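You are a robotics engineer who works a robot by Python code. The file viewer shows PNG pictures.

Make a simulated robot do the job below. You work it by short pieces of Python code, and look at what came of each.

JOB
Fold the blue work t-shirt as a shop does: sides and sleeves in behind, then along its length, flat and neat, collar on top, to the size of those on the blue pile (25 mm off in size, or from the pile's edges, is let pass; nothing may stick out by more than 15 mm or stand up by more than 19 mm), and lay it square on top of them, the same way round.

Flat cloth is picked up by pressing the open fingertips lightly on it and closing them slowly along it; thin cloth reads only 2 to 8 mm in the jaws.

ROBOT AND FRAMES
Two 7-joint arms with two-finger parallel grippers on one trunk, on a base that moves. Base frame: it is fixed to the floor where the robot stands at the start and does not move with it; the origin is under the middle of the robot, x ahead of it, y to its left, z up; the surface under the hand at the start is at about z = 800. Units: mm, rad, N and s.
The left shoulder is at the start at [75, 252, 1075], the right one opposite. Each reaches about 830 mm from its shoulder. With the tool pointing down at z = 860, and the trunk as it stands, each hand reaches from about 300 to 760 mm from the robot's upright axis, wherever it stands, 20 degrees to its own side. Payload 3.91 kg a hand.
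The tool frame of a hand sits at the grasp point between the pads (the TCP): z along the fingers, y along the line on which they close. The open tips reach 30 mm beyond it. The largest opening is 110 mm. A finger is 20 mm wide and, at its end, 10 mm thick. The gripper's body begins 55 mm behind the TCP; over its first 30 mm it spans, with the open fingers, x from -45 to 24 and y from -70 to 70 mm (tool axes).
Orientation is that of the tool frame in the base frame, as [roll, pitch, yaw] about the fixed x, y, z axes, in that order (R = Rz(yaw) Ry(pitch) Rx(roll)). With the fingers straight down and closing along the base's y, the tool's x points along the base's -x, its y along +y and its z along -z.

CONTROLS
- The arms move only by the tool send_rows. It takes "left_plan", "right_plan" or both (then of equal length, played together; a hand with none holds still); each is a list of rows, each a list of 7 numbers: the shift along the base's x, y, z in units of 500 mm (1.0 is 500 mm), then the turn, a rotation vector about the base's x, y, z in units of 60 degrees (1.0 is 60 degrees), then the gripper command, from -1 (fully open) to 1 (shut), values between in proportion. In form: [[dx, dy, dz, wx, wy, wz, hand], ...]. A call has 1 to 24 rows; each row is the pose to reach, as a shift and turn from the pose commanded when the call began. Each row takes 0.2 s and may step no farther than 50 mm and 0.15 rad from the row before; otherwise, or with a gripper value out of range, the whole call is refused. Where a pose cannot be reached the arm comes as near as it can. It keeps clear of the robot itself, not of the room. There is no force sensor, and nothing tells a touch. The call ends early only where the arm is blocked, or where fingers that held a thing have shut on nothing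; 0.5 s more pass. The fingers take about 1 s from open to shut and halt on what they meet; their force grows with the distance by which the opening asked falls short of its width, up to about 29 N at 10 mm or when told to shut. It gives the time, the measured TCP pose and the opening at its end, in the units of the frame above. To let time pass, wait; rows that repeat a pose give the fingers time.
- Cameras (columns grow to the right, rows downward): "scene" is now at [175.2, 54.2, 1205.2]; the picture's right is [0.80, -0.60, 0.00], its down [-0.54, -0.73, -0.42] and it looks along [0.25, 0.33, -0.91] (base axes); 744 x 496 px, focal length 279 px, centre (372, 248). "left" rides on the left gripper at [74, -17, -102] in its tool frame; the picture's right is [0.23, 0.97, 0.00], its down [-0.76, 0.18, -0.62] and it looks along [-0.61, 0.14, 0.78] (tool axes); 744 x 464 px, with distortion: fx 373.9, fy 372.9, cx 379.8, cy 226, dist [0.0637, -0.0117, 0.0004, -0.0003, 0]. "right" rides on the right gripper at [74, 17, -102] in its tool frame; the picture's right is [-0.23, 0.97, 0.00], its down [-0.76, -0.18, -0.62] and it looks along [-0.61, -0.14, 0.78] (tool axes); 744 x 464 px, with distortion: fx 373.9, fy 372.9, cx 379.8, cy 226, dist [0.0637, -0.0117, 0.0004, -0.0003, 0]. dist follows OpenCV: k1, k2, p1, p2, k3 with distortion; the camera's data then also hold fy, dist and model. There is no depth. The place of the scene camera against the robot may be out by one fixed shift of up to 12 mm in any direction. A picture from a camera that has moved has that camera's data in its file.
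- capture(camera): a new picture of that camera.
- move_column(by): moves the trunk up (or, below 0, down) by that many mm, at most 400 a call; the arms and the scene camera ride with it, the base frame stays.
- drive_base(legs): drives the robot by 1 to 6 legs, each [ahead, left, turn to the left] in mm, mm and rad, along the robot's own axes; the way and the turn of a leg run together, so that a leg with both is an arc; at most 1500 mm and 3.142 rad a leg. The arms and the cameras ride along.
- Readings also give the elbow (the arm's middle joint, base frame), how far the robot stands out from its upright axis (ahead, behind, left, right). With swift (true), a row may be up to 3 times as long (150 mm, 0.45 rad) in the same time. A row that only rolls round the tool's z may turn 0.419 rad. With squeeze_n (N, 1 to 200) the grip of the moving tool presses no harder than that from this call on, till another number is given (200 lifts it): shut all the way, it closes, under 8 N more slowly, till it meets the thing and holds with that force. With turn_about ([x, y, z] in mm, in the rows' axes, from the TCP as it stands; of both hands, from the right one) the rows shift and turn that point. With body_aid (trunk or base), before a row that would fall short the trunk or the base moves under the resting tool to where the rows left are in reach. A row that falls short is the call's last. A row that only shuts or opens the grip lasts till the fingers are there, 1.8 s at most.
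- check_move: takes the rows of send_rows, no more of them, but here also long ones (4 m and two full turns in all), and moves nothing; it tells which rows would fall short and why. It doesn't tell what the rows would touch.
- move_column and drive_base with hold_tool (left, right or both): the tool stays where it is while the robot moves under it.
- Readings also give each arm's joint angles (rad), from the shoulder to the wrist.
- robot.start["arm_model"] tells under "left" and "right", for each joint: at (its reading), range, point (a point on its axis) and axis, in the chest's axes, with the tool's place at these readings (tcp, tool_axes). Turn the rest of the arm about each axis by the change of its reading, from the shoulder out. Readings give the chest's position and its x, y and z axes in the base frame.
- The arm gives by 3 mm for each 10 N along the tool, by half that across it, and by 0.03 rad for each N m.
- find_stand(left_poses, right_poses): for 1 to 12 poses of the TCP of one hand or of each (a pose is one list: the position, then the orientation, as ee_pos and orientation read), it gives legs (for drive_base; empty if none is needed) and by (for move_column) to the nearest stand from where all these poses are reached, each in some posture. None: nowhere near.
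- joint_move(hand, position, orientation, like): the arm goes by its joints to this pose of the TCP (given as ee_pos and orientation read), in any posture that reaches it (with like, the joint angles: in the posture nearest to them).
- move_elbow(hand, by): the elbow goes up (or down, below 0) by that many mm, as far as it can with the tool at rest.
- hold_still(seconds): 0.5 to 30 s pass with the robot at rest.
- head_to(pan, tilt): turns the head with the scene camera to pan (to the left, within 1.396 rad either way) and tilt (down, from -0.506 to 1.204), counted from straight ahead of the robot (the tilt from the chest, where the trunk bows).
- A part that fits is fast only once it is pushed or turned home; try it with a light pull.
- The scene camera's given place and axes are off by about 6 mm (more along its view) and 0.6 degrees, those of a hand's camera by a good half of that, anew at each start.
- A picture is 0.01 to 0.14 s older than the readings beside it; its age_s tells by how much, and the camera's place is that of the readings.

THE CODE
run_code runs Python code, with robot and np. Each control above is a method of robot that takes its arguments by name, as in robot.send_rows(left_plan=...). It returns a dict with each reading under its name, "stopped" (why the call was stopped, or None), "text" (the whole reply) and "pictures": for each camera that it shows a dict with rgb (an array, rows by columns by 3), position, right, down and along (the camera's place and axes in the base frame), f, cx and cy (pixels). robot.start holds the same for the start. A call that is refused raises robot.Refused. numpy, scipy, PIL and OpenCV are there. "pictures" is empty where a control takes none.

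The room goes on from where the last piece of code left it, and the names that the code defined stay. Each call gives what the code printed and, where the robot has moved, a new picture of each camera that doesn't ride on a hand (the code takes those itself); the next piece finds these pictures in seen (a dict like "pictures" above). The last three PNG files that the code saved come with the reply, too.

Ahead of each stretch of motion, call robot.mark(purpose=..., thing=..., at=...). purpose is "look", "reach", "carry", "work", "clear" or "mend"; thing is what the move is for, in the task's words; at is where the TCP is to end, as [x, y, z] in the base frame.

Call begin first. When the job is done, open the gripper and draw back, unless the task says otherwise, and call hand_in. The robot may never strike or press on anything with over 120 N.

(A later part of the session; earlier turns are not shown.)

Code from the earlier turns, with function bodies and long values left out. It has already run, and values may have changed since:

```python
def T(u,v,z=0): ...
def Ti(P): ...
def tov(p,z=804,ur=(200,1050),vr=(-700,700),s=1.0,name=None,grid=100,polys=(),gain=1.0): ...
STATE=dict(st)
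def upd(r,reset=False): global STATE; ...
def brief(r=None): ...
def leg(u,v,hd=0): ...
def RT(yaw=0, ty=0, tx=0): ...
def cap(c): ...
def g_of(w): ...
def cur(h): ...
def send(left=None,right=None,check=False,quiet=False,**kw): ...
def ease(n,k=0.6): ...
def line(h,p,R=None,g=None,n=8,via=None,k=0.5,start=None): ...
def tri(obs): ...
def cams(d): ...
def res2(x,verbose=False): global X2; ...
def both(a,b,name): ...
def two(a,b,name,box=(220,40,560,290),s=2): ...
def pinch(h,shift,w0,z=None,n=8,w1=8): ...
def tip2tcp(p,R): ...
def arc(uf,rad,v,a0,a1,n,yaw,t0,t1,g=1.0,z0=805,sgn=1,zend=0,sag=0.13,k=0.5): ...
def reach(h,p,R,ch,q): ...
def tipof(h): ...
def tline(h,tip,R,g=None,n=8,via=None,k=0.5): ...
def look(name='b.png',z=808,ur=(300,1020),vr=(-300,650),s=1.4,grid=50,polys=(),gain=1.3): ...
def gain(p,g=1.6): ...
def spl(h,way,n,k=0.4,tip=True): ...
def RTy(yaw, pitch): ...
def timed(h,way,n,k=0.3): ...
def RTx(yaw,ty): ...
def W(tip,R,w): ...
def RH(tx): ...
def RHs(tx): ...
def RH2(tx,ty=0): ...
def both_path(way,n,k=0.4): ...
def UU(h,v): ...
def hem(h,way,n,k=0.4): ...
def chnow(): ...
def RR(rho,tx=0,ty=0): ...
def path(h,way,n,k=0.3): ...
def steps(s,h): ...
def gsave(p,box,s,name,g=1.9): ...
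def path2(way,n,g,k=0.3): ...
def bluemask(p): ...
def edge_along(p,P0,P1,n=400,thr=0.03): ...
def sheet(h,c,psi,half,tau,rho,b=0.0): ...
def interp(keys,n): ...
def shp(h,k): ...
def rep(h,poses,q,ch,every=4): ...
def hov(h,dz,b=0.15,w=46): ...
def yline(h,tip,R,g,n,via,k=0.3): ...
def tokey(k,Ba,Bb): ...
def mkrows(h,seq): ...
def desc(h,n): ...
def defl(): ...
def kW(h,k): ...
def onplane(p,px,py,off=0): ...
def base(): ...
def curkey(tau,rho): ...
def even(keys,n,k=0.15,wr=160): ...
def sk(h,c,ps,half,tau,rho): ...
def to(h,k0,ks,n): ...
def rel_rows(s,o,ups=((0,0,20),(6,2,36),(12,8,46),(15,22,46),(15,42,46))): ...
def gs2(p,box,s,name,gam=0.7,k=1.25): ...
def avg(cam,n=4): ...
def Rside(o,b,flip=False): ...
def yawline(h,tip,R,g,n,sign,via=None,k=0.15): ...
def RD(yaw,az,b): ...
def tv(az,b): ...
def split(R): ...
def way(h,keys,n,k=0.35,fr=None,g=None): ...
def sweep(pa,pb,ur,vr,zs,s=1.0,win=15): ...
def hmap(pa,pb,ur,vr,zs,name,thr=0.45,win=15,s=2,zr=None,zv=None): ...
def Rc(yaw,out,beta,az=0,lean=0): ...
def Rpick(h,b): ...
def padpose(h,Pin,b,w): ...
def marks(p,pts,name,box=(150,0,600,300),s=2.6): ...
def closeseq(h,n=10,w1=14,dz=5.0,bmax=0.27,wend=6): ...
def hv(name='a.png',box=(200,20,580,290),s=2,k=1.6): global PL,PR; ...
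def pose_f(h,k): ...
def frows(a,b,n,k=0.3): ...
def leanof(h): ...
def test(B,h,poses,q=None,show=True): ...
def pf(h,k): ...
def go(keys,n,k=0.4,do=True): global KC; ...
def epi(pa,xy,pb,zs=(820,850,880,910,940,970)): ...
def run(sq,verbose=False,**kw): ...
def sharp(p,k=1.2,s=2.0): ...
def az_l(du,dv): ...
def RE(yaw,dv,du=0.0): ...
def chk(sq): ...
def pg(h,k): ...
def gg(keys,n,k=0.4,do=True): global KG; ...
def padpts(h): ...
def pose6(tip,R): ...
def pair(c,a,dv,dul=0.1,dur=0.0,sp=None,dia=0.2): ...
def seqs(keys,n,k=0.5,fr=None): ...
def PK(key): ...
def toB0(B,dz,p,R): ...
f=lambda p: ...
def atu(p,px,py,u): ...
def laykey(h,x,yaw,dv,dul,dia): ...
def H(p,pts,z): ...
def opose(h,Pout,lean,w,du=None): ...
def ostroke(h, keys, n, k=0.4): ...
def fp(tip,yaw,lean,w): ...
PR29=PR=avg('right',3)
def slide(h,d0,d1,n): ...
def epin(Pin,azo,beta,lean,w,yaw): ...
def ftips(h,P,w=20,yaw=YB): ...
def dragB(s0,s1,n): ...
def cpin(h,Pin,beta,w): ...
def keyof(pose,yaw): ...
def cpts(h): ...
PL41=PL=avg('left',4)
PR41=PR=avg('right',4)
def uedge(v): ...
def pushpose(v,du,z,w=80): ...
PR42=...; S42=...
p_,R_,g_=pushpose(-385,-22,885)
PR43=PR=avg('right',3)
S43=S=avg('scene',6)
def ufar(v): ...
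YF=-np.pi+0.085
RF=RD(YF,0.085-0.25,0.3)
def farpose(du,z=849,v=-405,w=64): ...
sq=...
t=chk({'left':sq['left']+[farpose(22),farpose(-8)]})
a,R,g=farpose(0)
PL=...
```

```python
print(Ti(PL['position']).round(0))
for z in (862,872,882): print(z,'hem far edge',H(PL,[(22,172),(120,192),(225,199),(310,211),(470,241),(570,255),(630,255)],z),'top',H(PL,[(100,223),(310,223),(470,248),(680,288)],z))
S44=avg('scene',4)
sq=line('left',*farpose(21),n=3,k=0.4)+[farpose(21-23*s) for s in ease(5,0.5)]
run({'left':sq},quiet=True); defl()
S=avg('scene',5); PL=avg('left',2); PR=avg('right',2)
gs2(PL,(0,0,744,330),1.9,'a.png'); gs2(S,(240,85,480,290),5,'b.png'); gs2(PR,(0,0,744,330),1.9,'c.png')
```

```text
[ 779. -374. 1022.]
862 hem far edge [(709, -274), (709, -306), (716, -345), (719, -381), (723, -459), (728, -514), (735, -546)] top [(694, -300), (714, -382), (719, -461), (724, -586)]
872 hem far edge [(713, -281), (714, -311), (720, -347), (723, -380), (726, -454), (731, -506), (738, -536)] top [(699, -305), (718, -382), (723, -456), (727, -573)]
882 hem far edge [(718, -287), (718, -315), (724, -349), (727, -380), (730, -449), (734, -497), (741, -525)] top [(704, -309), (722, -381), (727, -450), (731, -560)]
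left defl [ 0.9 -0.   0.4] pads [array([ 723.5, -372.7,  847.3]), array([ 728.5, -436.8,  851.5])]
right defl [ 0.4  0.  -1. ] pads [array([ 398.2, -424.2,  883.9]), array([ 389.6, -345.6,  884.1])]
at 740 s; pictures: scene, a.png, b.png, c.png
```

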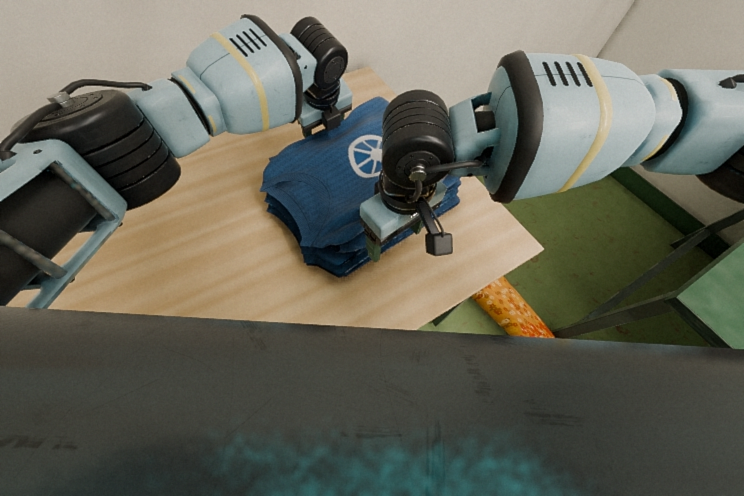

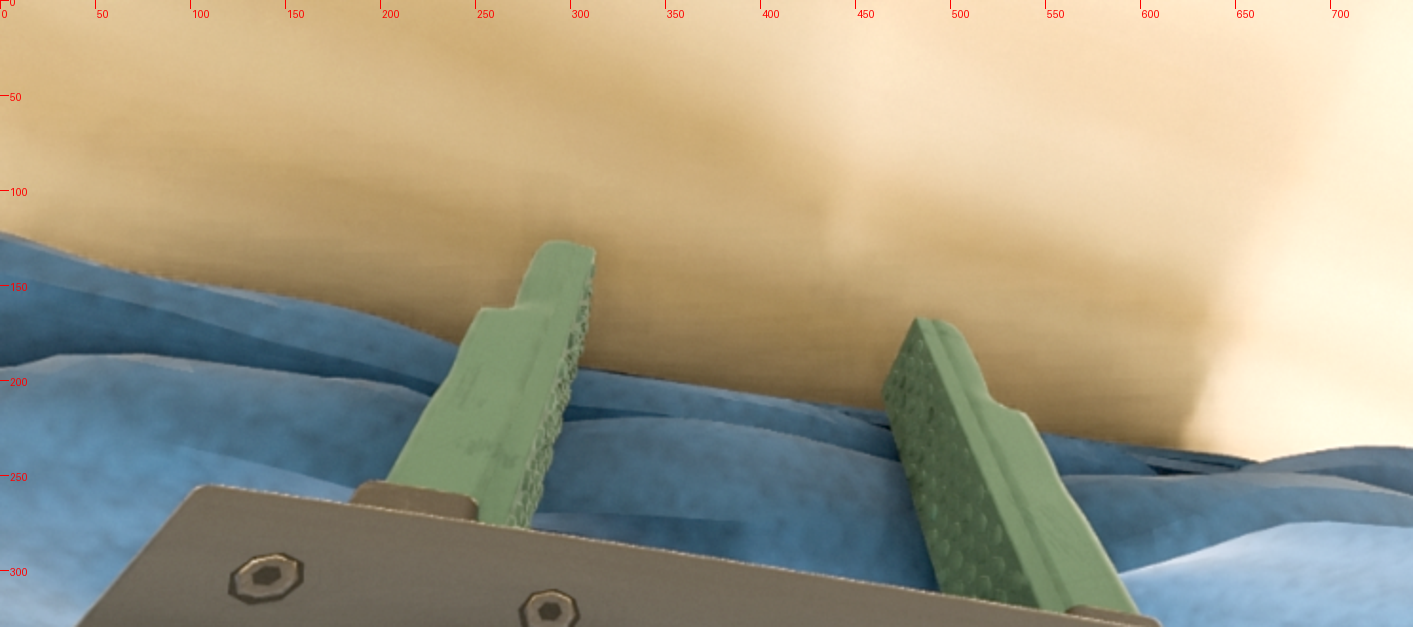

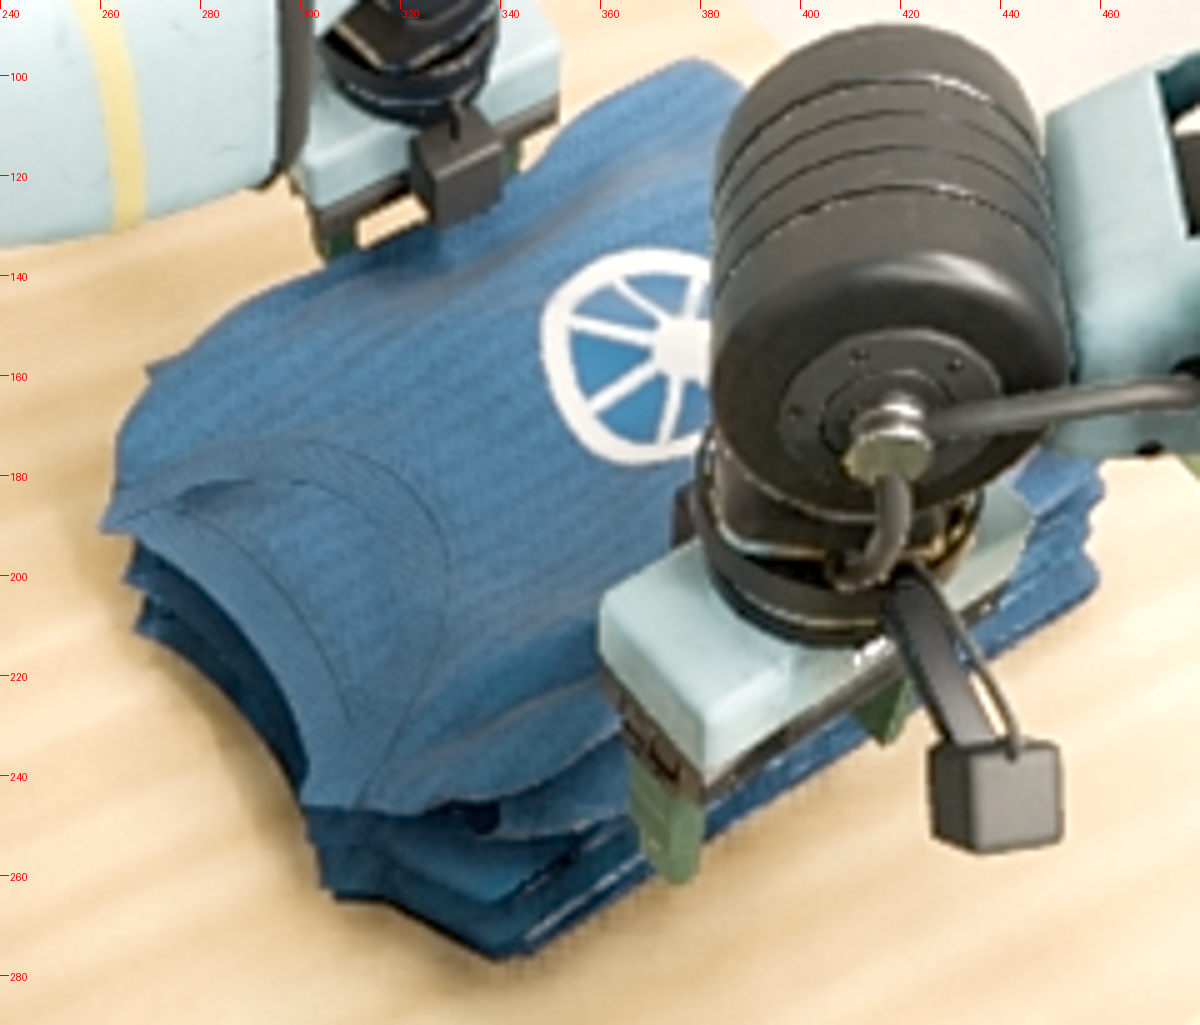

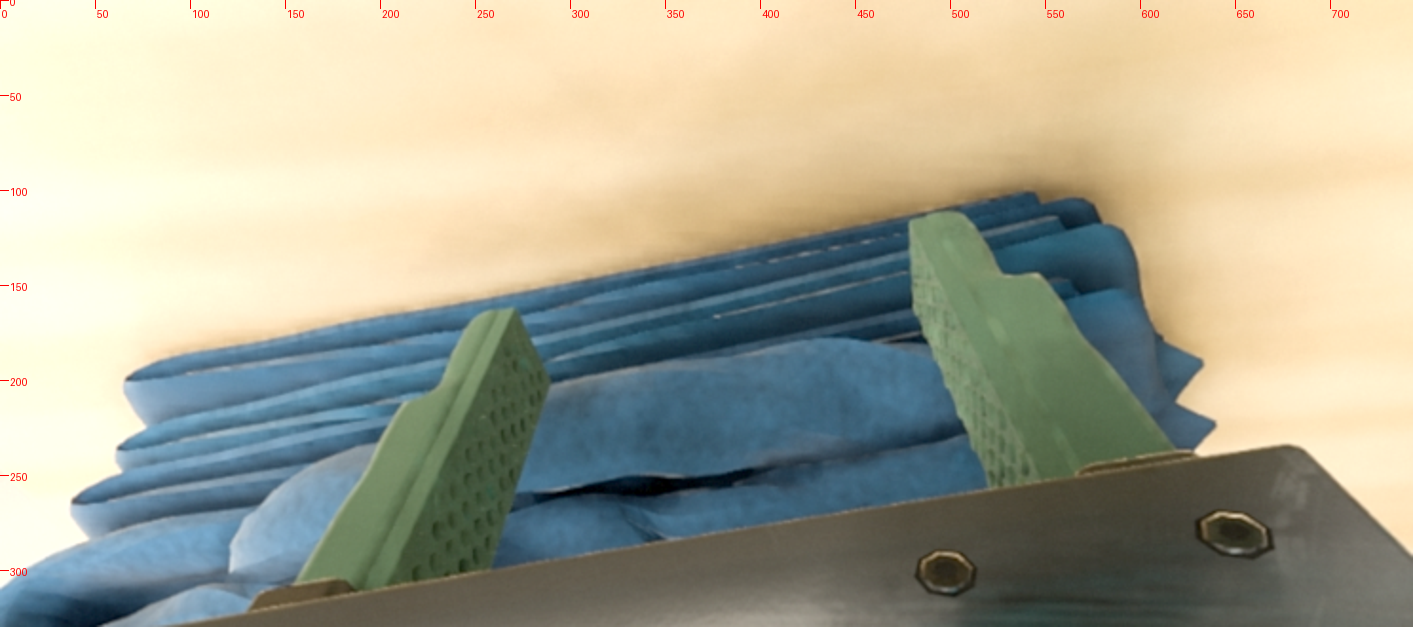

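```python
run({'left':[farpose(-2-9*s) for s in ease(4,0.5)]},quiet=True); defl()
S45=S=avg('scene',5); PR45=PR=avg('right',3)
gs2(S,(240,85,480,290),5,'b.png'); gs2(PR,(0,0,744,330),1.9,'c.png')
```

```text
left defl [ 0.2 -0.2  0.6] pads [array([ 713.9, -373.3,  847.5]), array([ 718.9, -436.7,  851.8])]
right defl [ 0.4 -0.1 -0.9] pads [array([ 398.3, -424.3,  884. ]), array([ 389.7, -345.7,  884.2])]
at 741 s; pictures: scene, b.png, c.png
```

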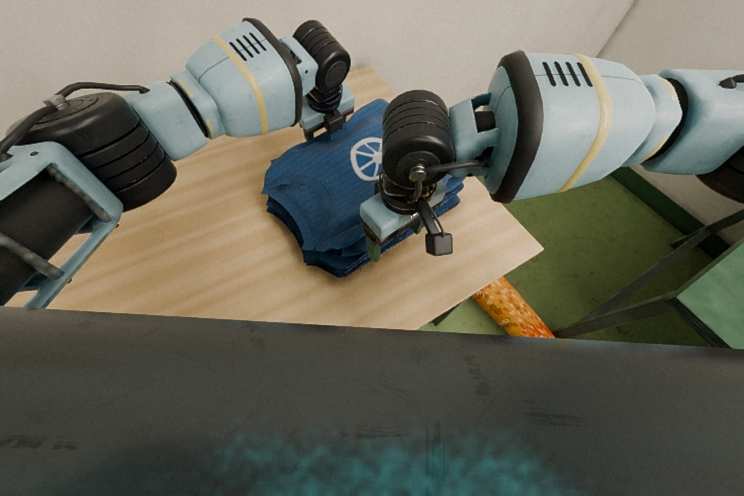

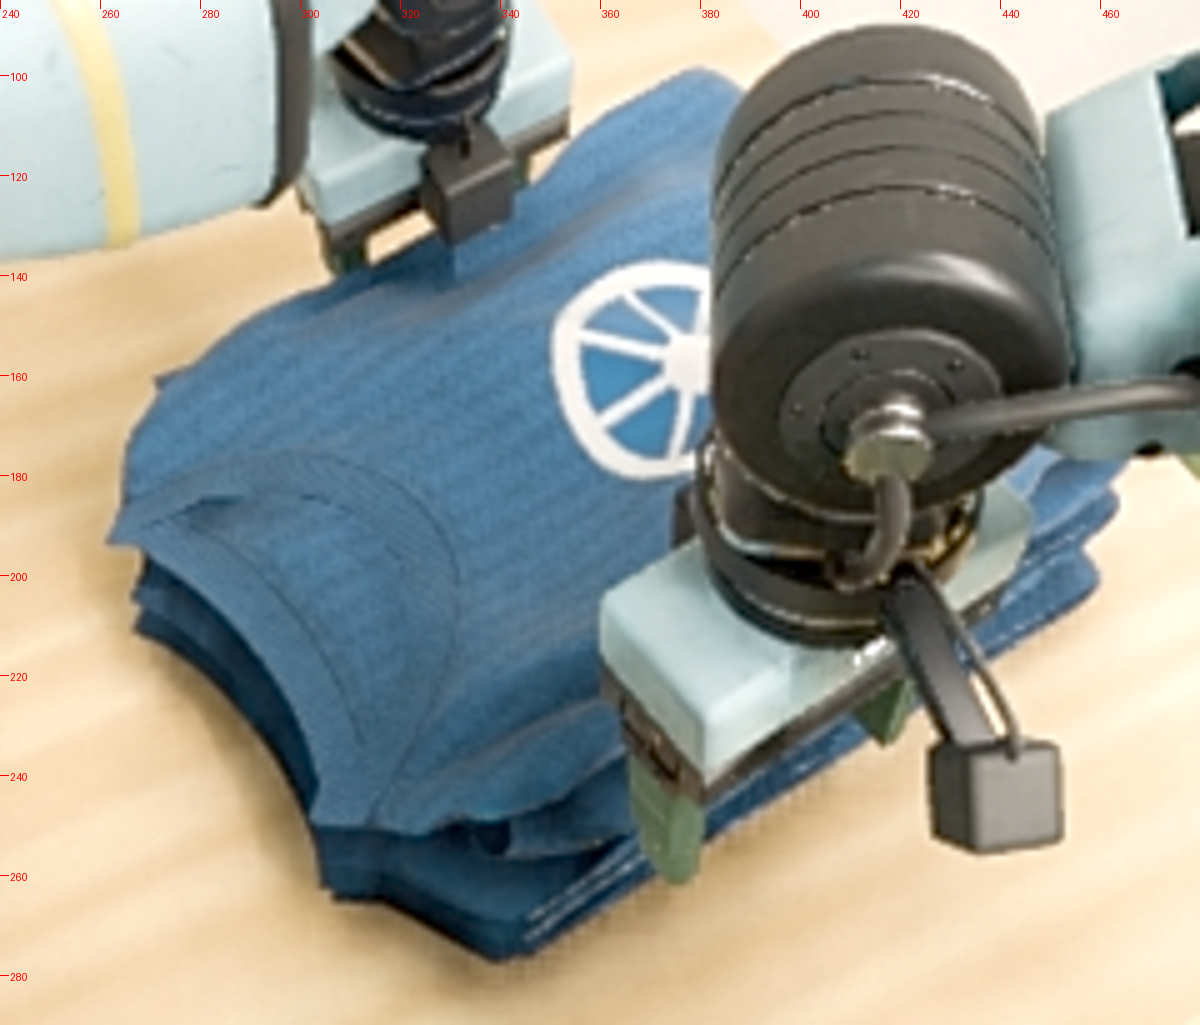

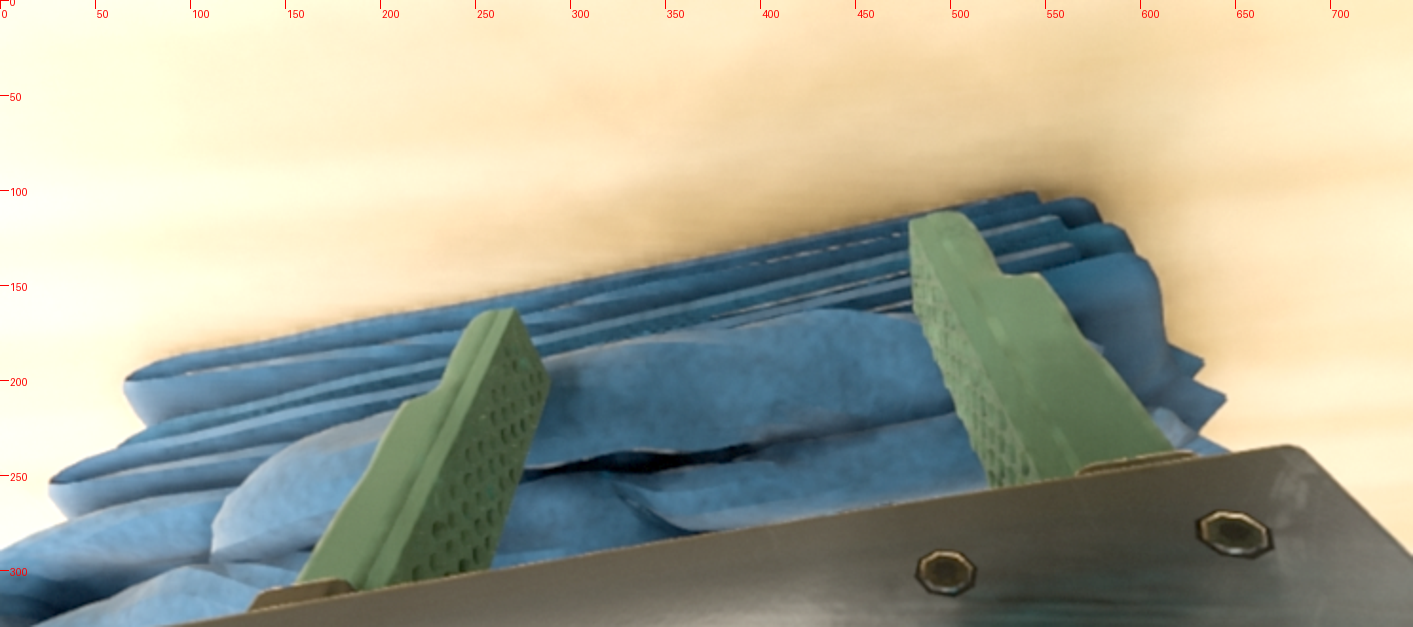

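```python
print(Ti(PR['position']).round(0))
for nm,pts,us in(('top edge',[(280,249),(330,249),(370,246),(420,236),(500,219)],(436,442)),('tube top',[(300,243),(340,238),(400,234)],(420,428,436)),('tube low',[(300,185),(380,168),(440,163)],(408,413))):
    for u in us: print(nm,u,[tuple(atu(PR,*p,u)[1:].astype(int).tolist()) for p in pts])
print(tri([(PR45,326,257),(PR41,382,55)]),tri([(PR45,112,285),(PR41,236,66)]))
```

```text
[ 322. -374. 1014.]
top edge 436 [(-435, 882), (-411, 886), (-392, 886), (-369, 882), (-331, 876)]
top edge 442 [(-438, 875), (-413, 879), (-393, 879), (-368, 876), (-328, 868)]
tube top 420 [(-419, 898), (-402, 898), (-377, 899)]
tube top 428 [(-422, 889), (-404, 888), (-377, 889)]
tube top 436 [(-426, 879), (-406, 878), (-378, 880)]
tube low 408 [(-420, 873), (-384, 865), (-357, 866)]
tube low 413 [(-422, 864), (-384, 856), (-356, 858)]
(array([ 445.3, -411.4,  882.5]), [array([7. , 1.8]), array([-4.4, -1.7])]) (array([ 445.4, -518.9,  886.4]), [array([1. , 0.3]), array([-0.5, -0.4])])
at 741 s; pictures: none, as the robot has not moved
```

```python
YT=-np.pi/2+0.108; RTK=RD(YT,0.108,1.15)
def tuck(v,du,z=874.5,w=38,R=RTK):
    y=R[:,1]*np.sign(R[2,1]); Pl=np.array([uedge(v)+du,v+0.108*du,z]); return W(Pl+y*w/2,R,w)
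k=keyof(tuck(-398,-32),YT)
sq={'right':way('right',[([388,-392,905],-0.7,0.108,0.55),k],17,k=0.4,g=g_of(38))}
print(steps(sq['right'],'right'))
t=chk({'right':sq['right']+[tuck(-398,-5),tuck(-398,28)]}); print(t)
if 'every' in t:
    robot.mark(purpose='work',thing='tuck the bulging side of the blue t-shirt in under its front',at=[float(x) for x in T(*tuck(-398,25)[0])])
    run(sq); defl()
    PR46=PR=avg('right',3); S=avg('scene',3); gs2(PR,(0,0,744,464),1.9,'a.png'); gs2(S,(240,130,480,290),5,'b.png')
```

```text
[4.169 0.14 ]
right hand would fall short: row 14, 15, 16, 17 (row 14: joint 5 at its end (1 is at the shoulder); short by 4.0 mm and 0.14 rad; another posture of the arm reaches the last pose; with body_aid the robot looks for a place from which the rows are in reach)
at 741 s; pictures: scene
```

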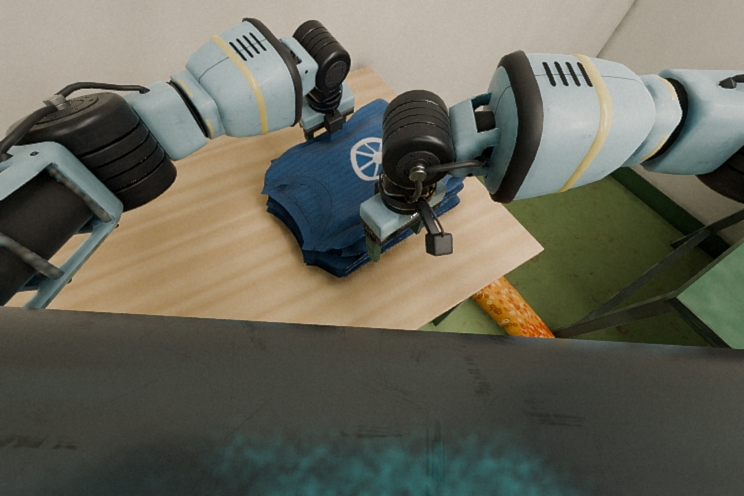

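```python
for az in (0.108,0.35,0.6,-0.2):
    for ln in (0.8,0.95,1.1):
        yt=-np.pi/2+az; R=RD(yt,az,ln)
        k=keyof(tuck(-398,-32,R=R),yt)
        s=way('right',[([388,-392,905],(yt+0.108)/2,az,ln/2),k],17,k=0.4,g=g_of(38))
        t=chk({'right':s+[tuck(-398,-5,R=R),tuck(-398,28,R=R)]})
        o,bad=test(base(),'right',[(p,Rr) for p,Rr,g in s],show=False)
        print(az,ln,t[:95],o[-1][0].round(2))
```

```text
Traceback (most recent call last):
  File "code11", line 5, in track
    q,e,er,P=ARM[h].ik(np.array(p,float),R,q,ch,mid=mid); out.append((q,e,er,P))
             ~~~~~~~~~^^^^^^^^^^^^^^^^^^^^^^^^^^^^^^^^^^
  File "code10", line 19, in ik
    t,Rc,P,A=s.fk(q,ch)
             ~~~~^^^^^^
  File "code10", line 14, in fk
    E=expm(s.A[i],q[i]-s.q0[i]); t=t+R@(s.P[i]-E@s.P[i]); R=R@E
  File "code10", line 5, in expm
    K=skew(a); return np.eye(3)+np.sin(t)*K+(1-np.cos(t))*K@K
TypeError: 'float' object is not callable
at 741 s; pictures: scene
```

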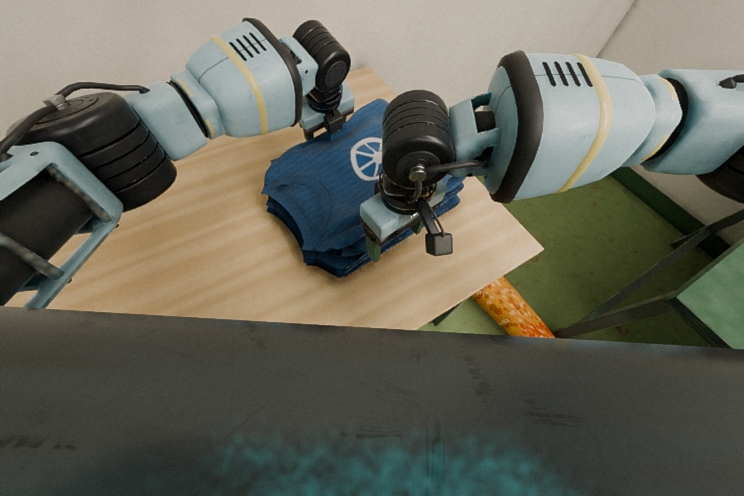

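```python
def skew(a): return np.array([[0,-a[2],a[1]],[a[2],0,-a[0]],[-a[1],a[0],0.]])
for az in (0.108,0.35,0.6,0.85):
    for ln in (0.8,0.95,1.1):
        yt=-np.pi/2+az; R=RD(yt,az,ln)
        k=keyof(tuck(-398,-32,R=R),yt)
        s=way('right',[([388,-392,905],(yt+0.108)/2,az,ln/2),k],17,k=0.4,g=g_of(38))
        t=chk({'right':s+[tuck(-398,-5,R=R),tuck(-398,28,R=R)]})
        o,bad=test(base(),'right',[(p,Rr) for p,Rr,g in s],show=False)
        print(az,ln,t[:95],o[-1][0].round(2))
```

```text
0.108 0.8 every row is in reach [ 1.87  0.69 -1.45  2.48 -2.42  1.33 -0.45]
0.108 0.95 right hand would fall short: row 17, 18, 19 (row 17: joint 5 at its end (1 is at the shoulder); [ 1.6   0.7  -1.28  2.48 -2.62  1.3  -0.58]
0.108 1.1 right hand would fall short: row 14, 15, 16, 17, 18, 19 (row 14: joint 5 at its end (1 is at th [ 1.16  0.64 -0.97  2.48 -2.83  1.21 -0.86]
0.35 0.8 every row is in reach [ 1.77  0.79 -1.33  2.47 -2.27  1.15 -0.8 ]
0.35 0.95 every row is in reach [ 1.64  0.85 -1.29  2.48 -2.42  1.   -0.82]
0.35 1.1 every row is in reach [ 1.47  0.9  -1.23  2.48 -2.6   0.83 -0.84]
0.6 0.8 every row is in reach [ 1.75  0.84 -1.28  2.38 -2.    0.99 -1.2 ]
0.6 0.95 every row is in reach [ 1.58  0.91 -1.19  2.42 -2.08  0.85 -1.26]
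0.6 1.1 every row is in reach [ 1.38  0.95 -1.07  2.43 -2.14  0.7  -1.35]
0.85 0.8 every row is in reach [ 1.77  0.85 -1.28  2.27 -1.68  0.94 -1.64]
0.85 0.95 every row is in reach [ 1.65  0.92 -1.23  2.28 -1.65  0.78 -1.76]
0.85 1.1 every row is in reach [ 1.54  0.97 -1.19  2.28 -1.57  0.63 -1.93]
at 741 s; pictures: scene
```

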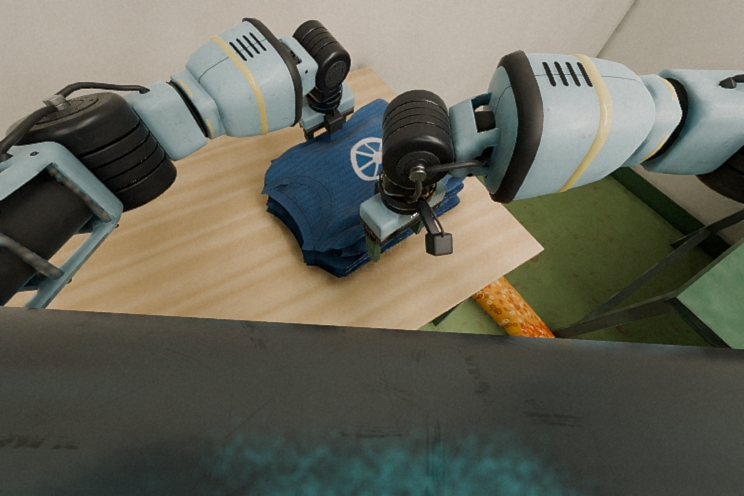

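```python
AZT=0.4; YT=-np.pi/2+AZT; RTK=RD(YT,AZT,1.1)
k=keyof(tuck(-398,-34,R=RTK),YT)
s=way('right',[([386,-392,905],(YT+0.108)/2,AZT,0.55),k],15,k=0.4,g=g_of(38))
o,bad=test(base(),'right',[(p,Rr) for p,Rr,g in s],show=False)
for i in (0,5,10,14): print(o[i][3][3].round(0),o[i][3][5].round(0))
print('side table corner',H(S,[(678,293),(744,250),(735,348)],800),steps(s,'right'))
print(Ti(STATE['right_elbow']).round(0))
gsave(PR29,(0,100,744,464),1.6,'a.png'); gsave(PL41,(372,0,744,464),2,'b.png')
```

```text
[ 207. -644. 1116.] [ 382. -390. 1108.]
[ 144. -688. 1085.] [ 304. -425. 1105.]
[  65. -707. 1003.] [ 251. -465. 1047.]
[  14. -697.  947.] [ 232. -482.  988.]
side table corner [(69, -821), (56, -1026), (-42, -815)] [4.926 0.138]
[ 207. -627. 1153.]
at 741 s; pictures: a.png, b.png
```

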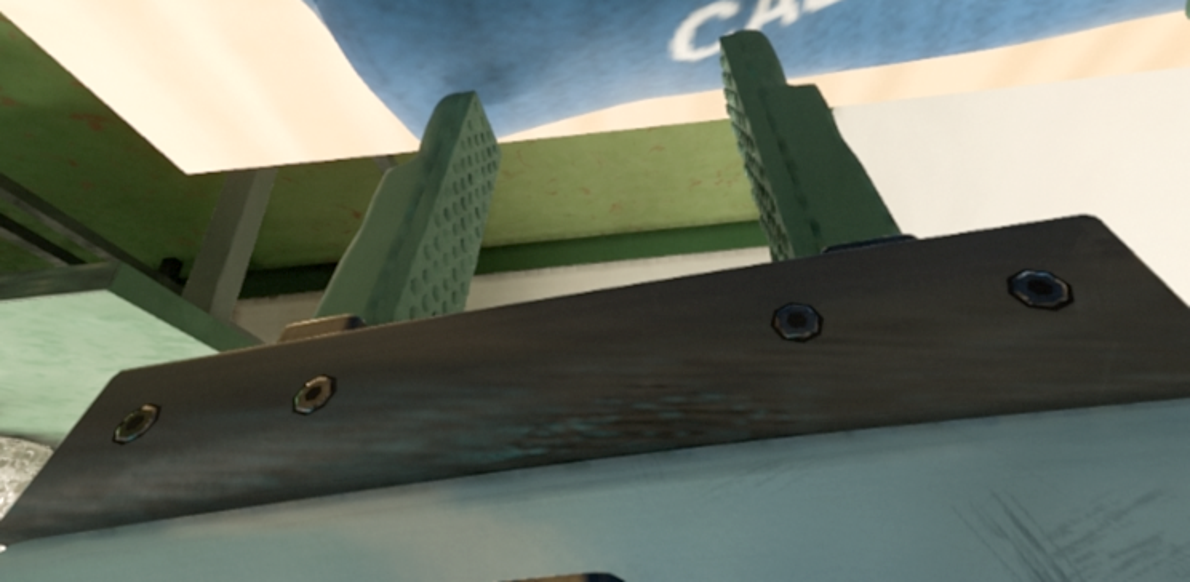

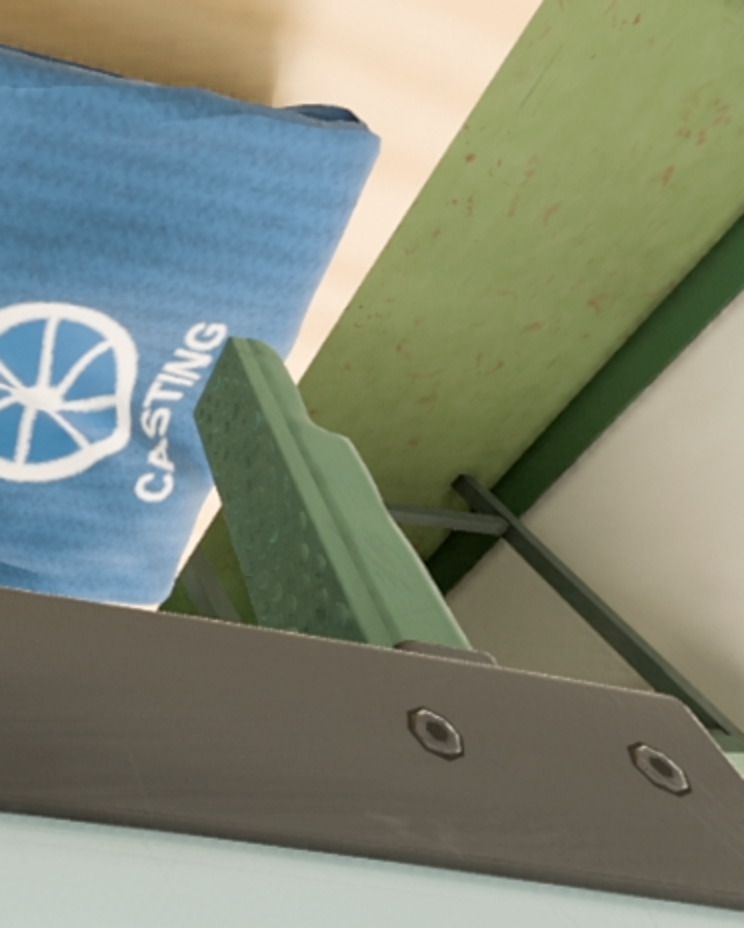

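```python
robot.mark(purpose='work',thing='tuck the bulging side of the blue t-shirt in under its front',at=[float(x) for x in T(*tuck(-398,25,R=RTK)[0])])
run({'right':s}); defl()
PR46=PR=avg('right',3); S=avg('scene',3); gs2(PR,(0,0,744,464),1.9,'a.png'); gs2(S,(240,130,480,290),5,'b.png')
```

```text
t 744.4 stopped None base [  78.4 -136.4] -0.582 chest [133.7, -136.4, 1182.4]
  left [ 707.5 -403.6  878.4] rot [ 0.449 -0.086 -3.021] w 63.7 q [1.693, 0.187, -1.398, 0.939, 1.0, -1.395, -1.698] elb [ 549. -106. 1089.]
  right [ 377.2 -409.5  904.8] rot [ 0.967 -0.635 -1.045] w 38.1 q [1.07, 0.901, -1.267, 2.309, -2.782, 0.592, -0.962] elb [ -24. -663. 1001.]
left defl [ 0.2 -0.   0.7] pads [array([ 713.9, -373.2,  847.6]), array([ 718.8, -436.6,  851.9])]
right defl [ 0.9 -0.7 -0.2] pads [array([ 393.8, -402.3,  874.2]), array([ 409.8, -395.6,  908.1])]
at 744 s; pictures: scene, a.png, b.png
```

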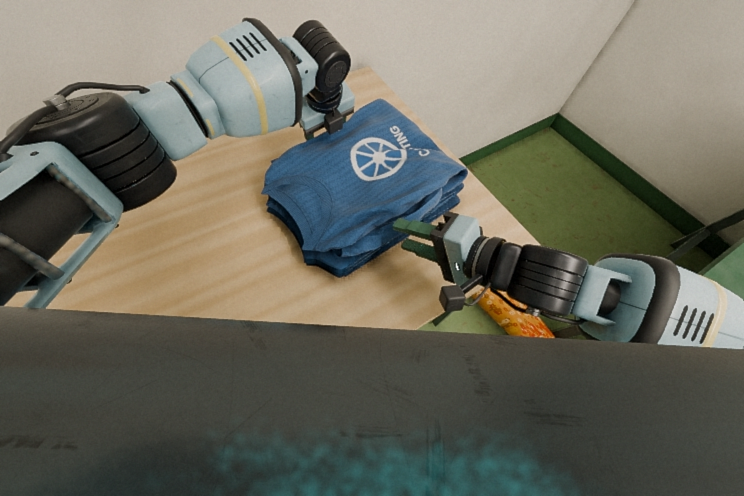

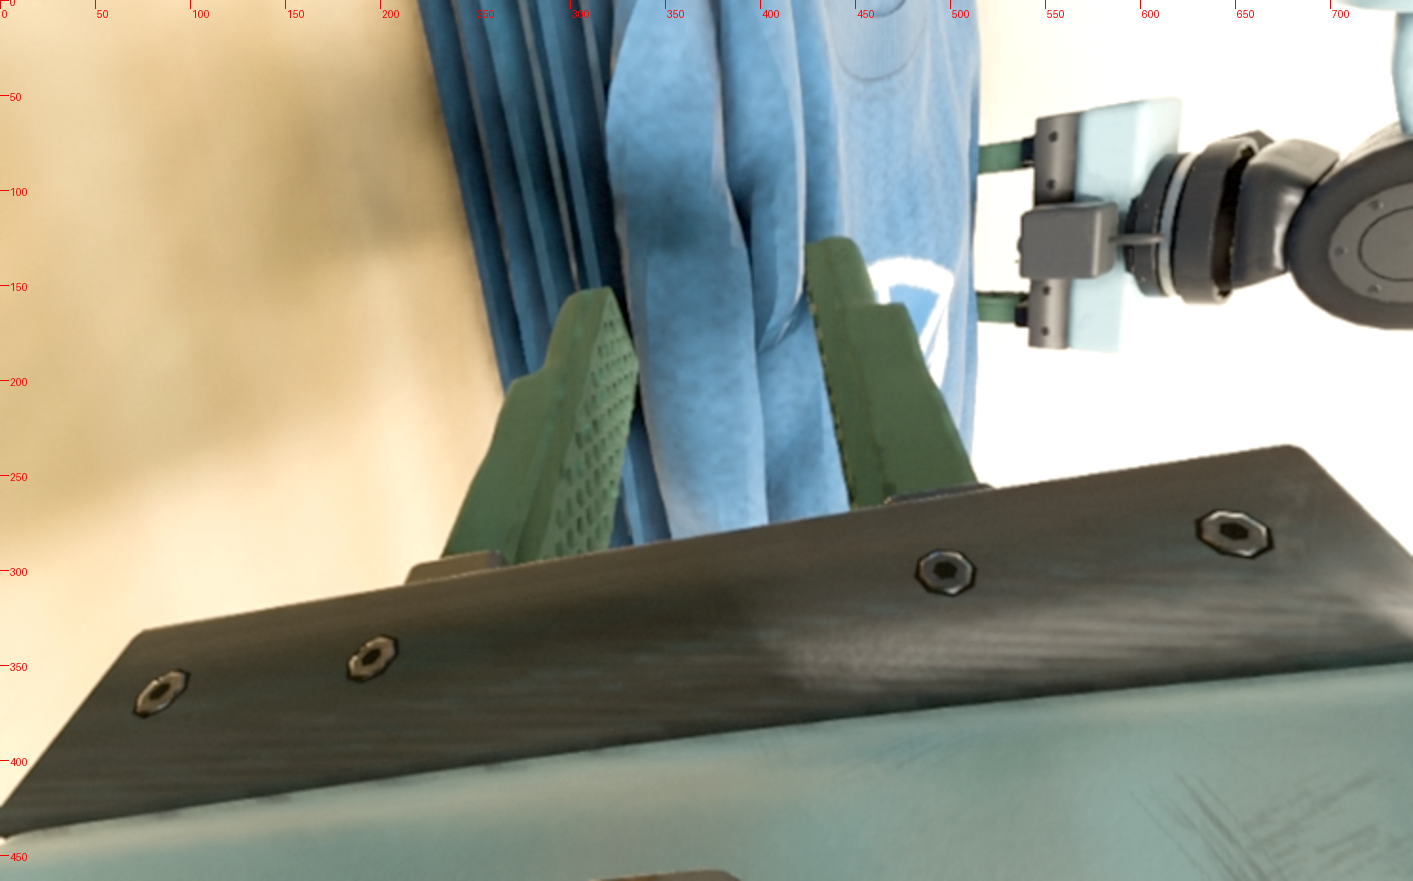

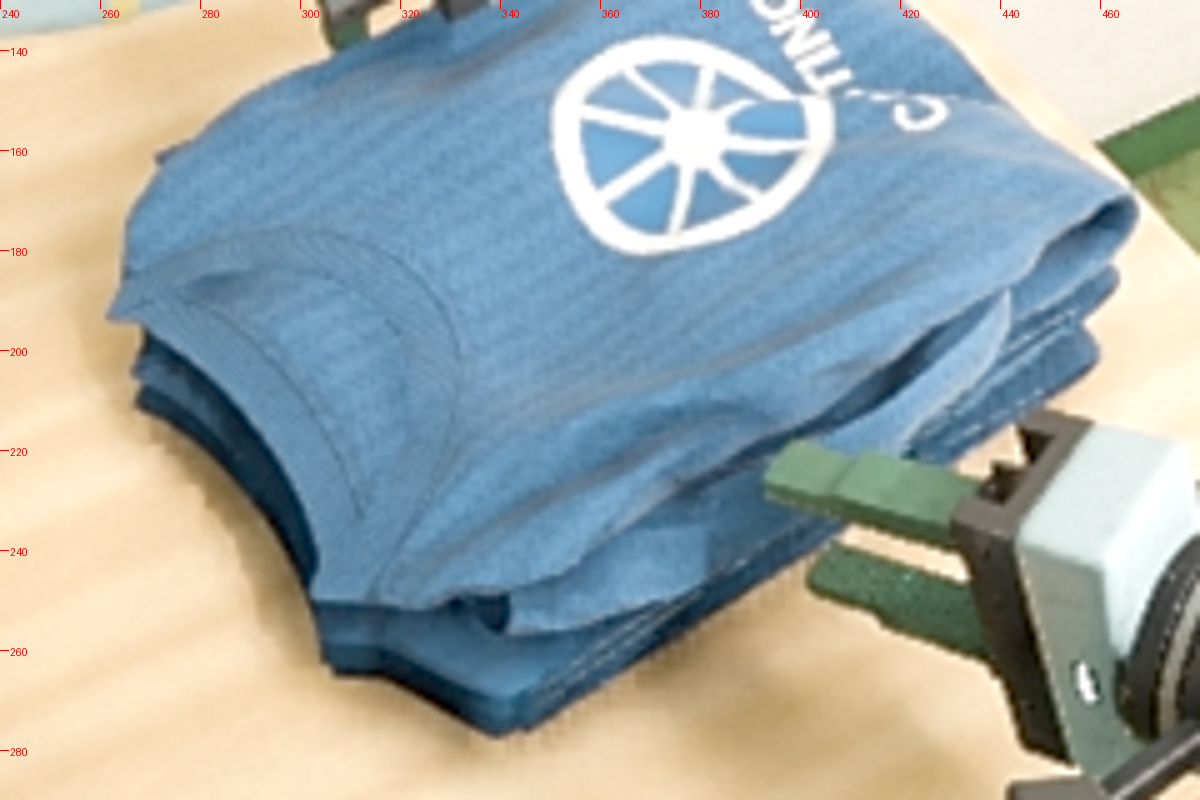

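```python
print(Ti(PR['position']).round(0),'nose',atu(PR,333,180,409),'slit',atu(PR,398,180,438),'ridge',atu(PR,423,100,462),atu(PR,442,100,485))
run({'right':[tuck(-398,-34+42*s,R=RTK) for s in ease(6,0.4)]},quiet=True); defl()
PR=avg('right',2); S=avg('scene',3); gs2(PR,(200,0,560,300),3.2,'a.png'); gs2(S,(280,150,480,290),6,'b.png')
```

```text
[ 276. -374.  966.] nose [ 409. -406.  865.] slit [ 438. -411.  883.] ridge [ 462. -374.  885.] [ 485. -375.  887.]
left defl [ 0.  -0.1  0.7] pads [array([ 713.7, -373.2,  847.6]), array([ 718.7, -436.6,  851.9])]
right defl [ 0.8 -0.4 -0.2] pads [array([ 435.5, -397.4,  874.1]), array([ 451.6, -390.7,  908. ])]
at 747 s; pictures: scene, a.png, b.png
```

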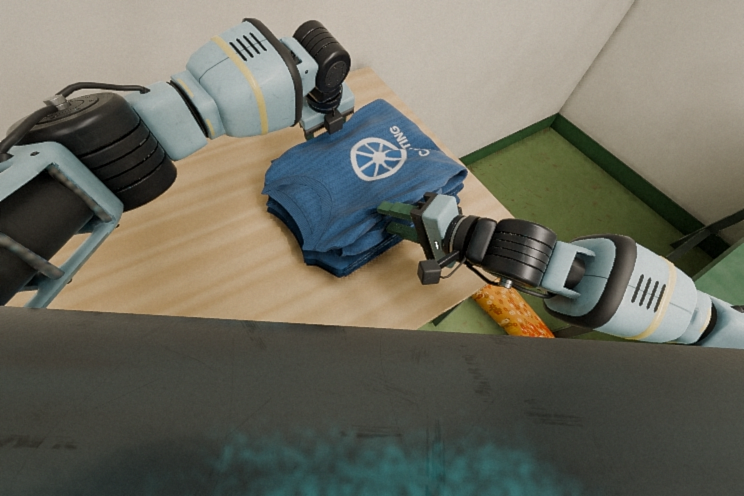

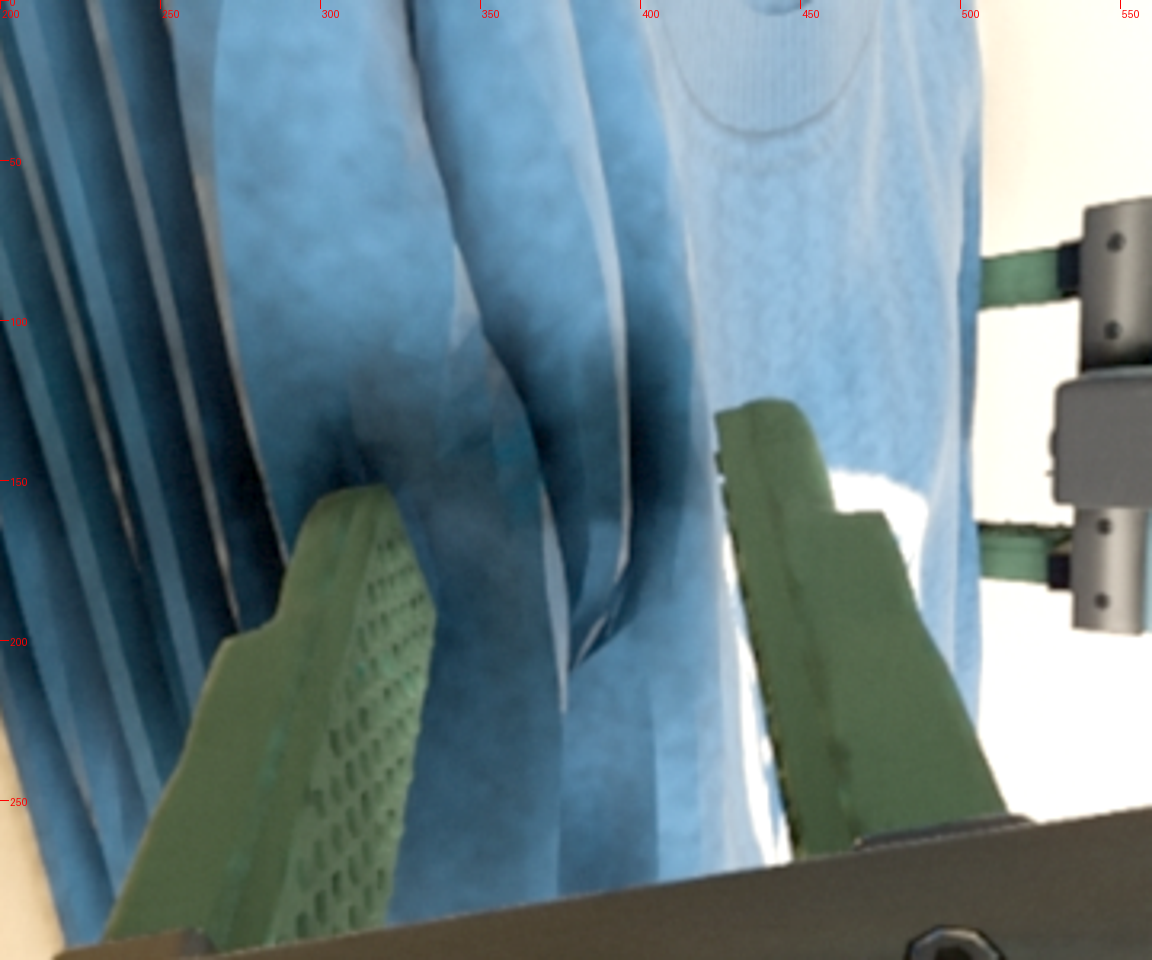

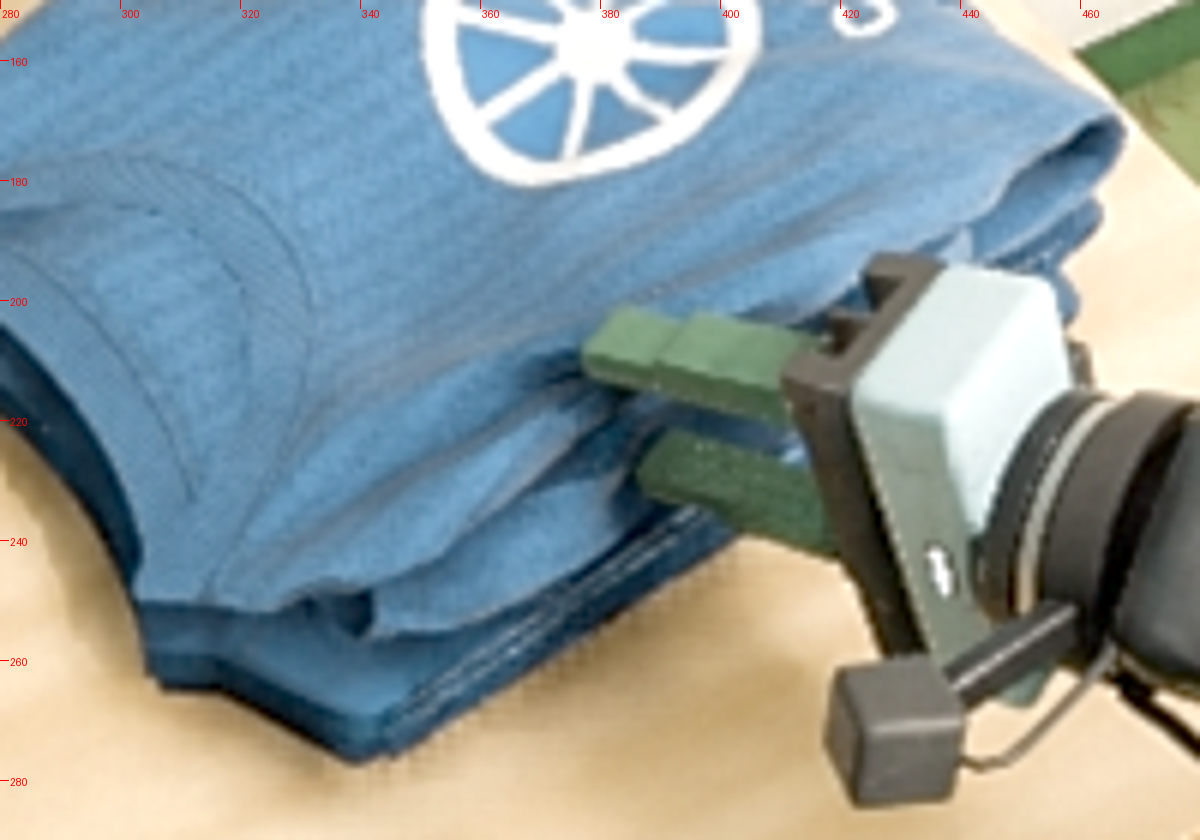

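```python
run({'right':[tuck(-398,8+16*s,R=RTK,z=874.5-1.0*s) for s in ease(3,0.4)]},quiet=True); defl()
PR=avg('right',2); gs2(PR,(200,0,560,300),3,'a.png')
run({'right':[tuck(-398,24-52*s,R=RTK,z=873.5+2*s) for s in ease(6,0.4)]},quiet=True)
PR47=PR=avg('right',2); S47=S=avg('scene',4); gs2(PR,(200,0,560,300),3,'b.png'); gs2(S,(280,150,480,290),6,'c.png')
```

```text
left defl [ 0.1 -0.   0.7] pads [array([ 713.7, -373.1,  847.6]), array([ 718.7, -436.5,  851.9])]
right defl [0.8 0.4 0.3] pads [array([ 451.6, -394.9,  873.6]), array([ 467.7, -388.2,  907.5])]
at 752 s; pictures: scene, a.png, b.png, c.png
```

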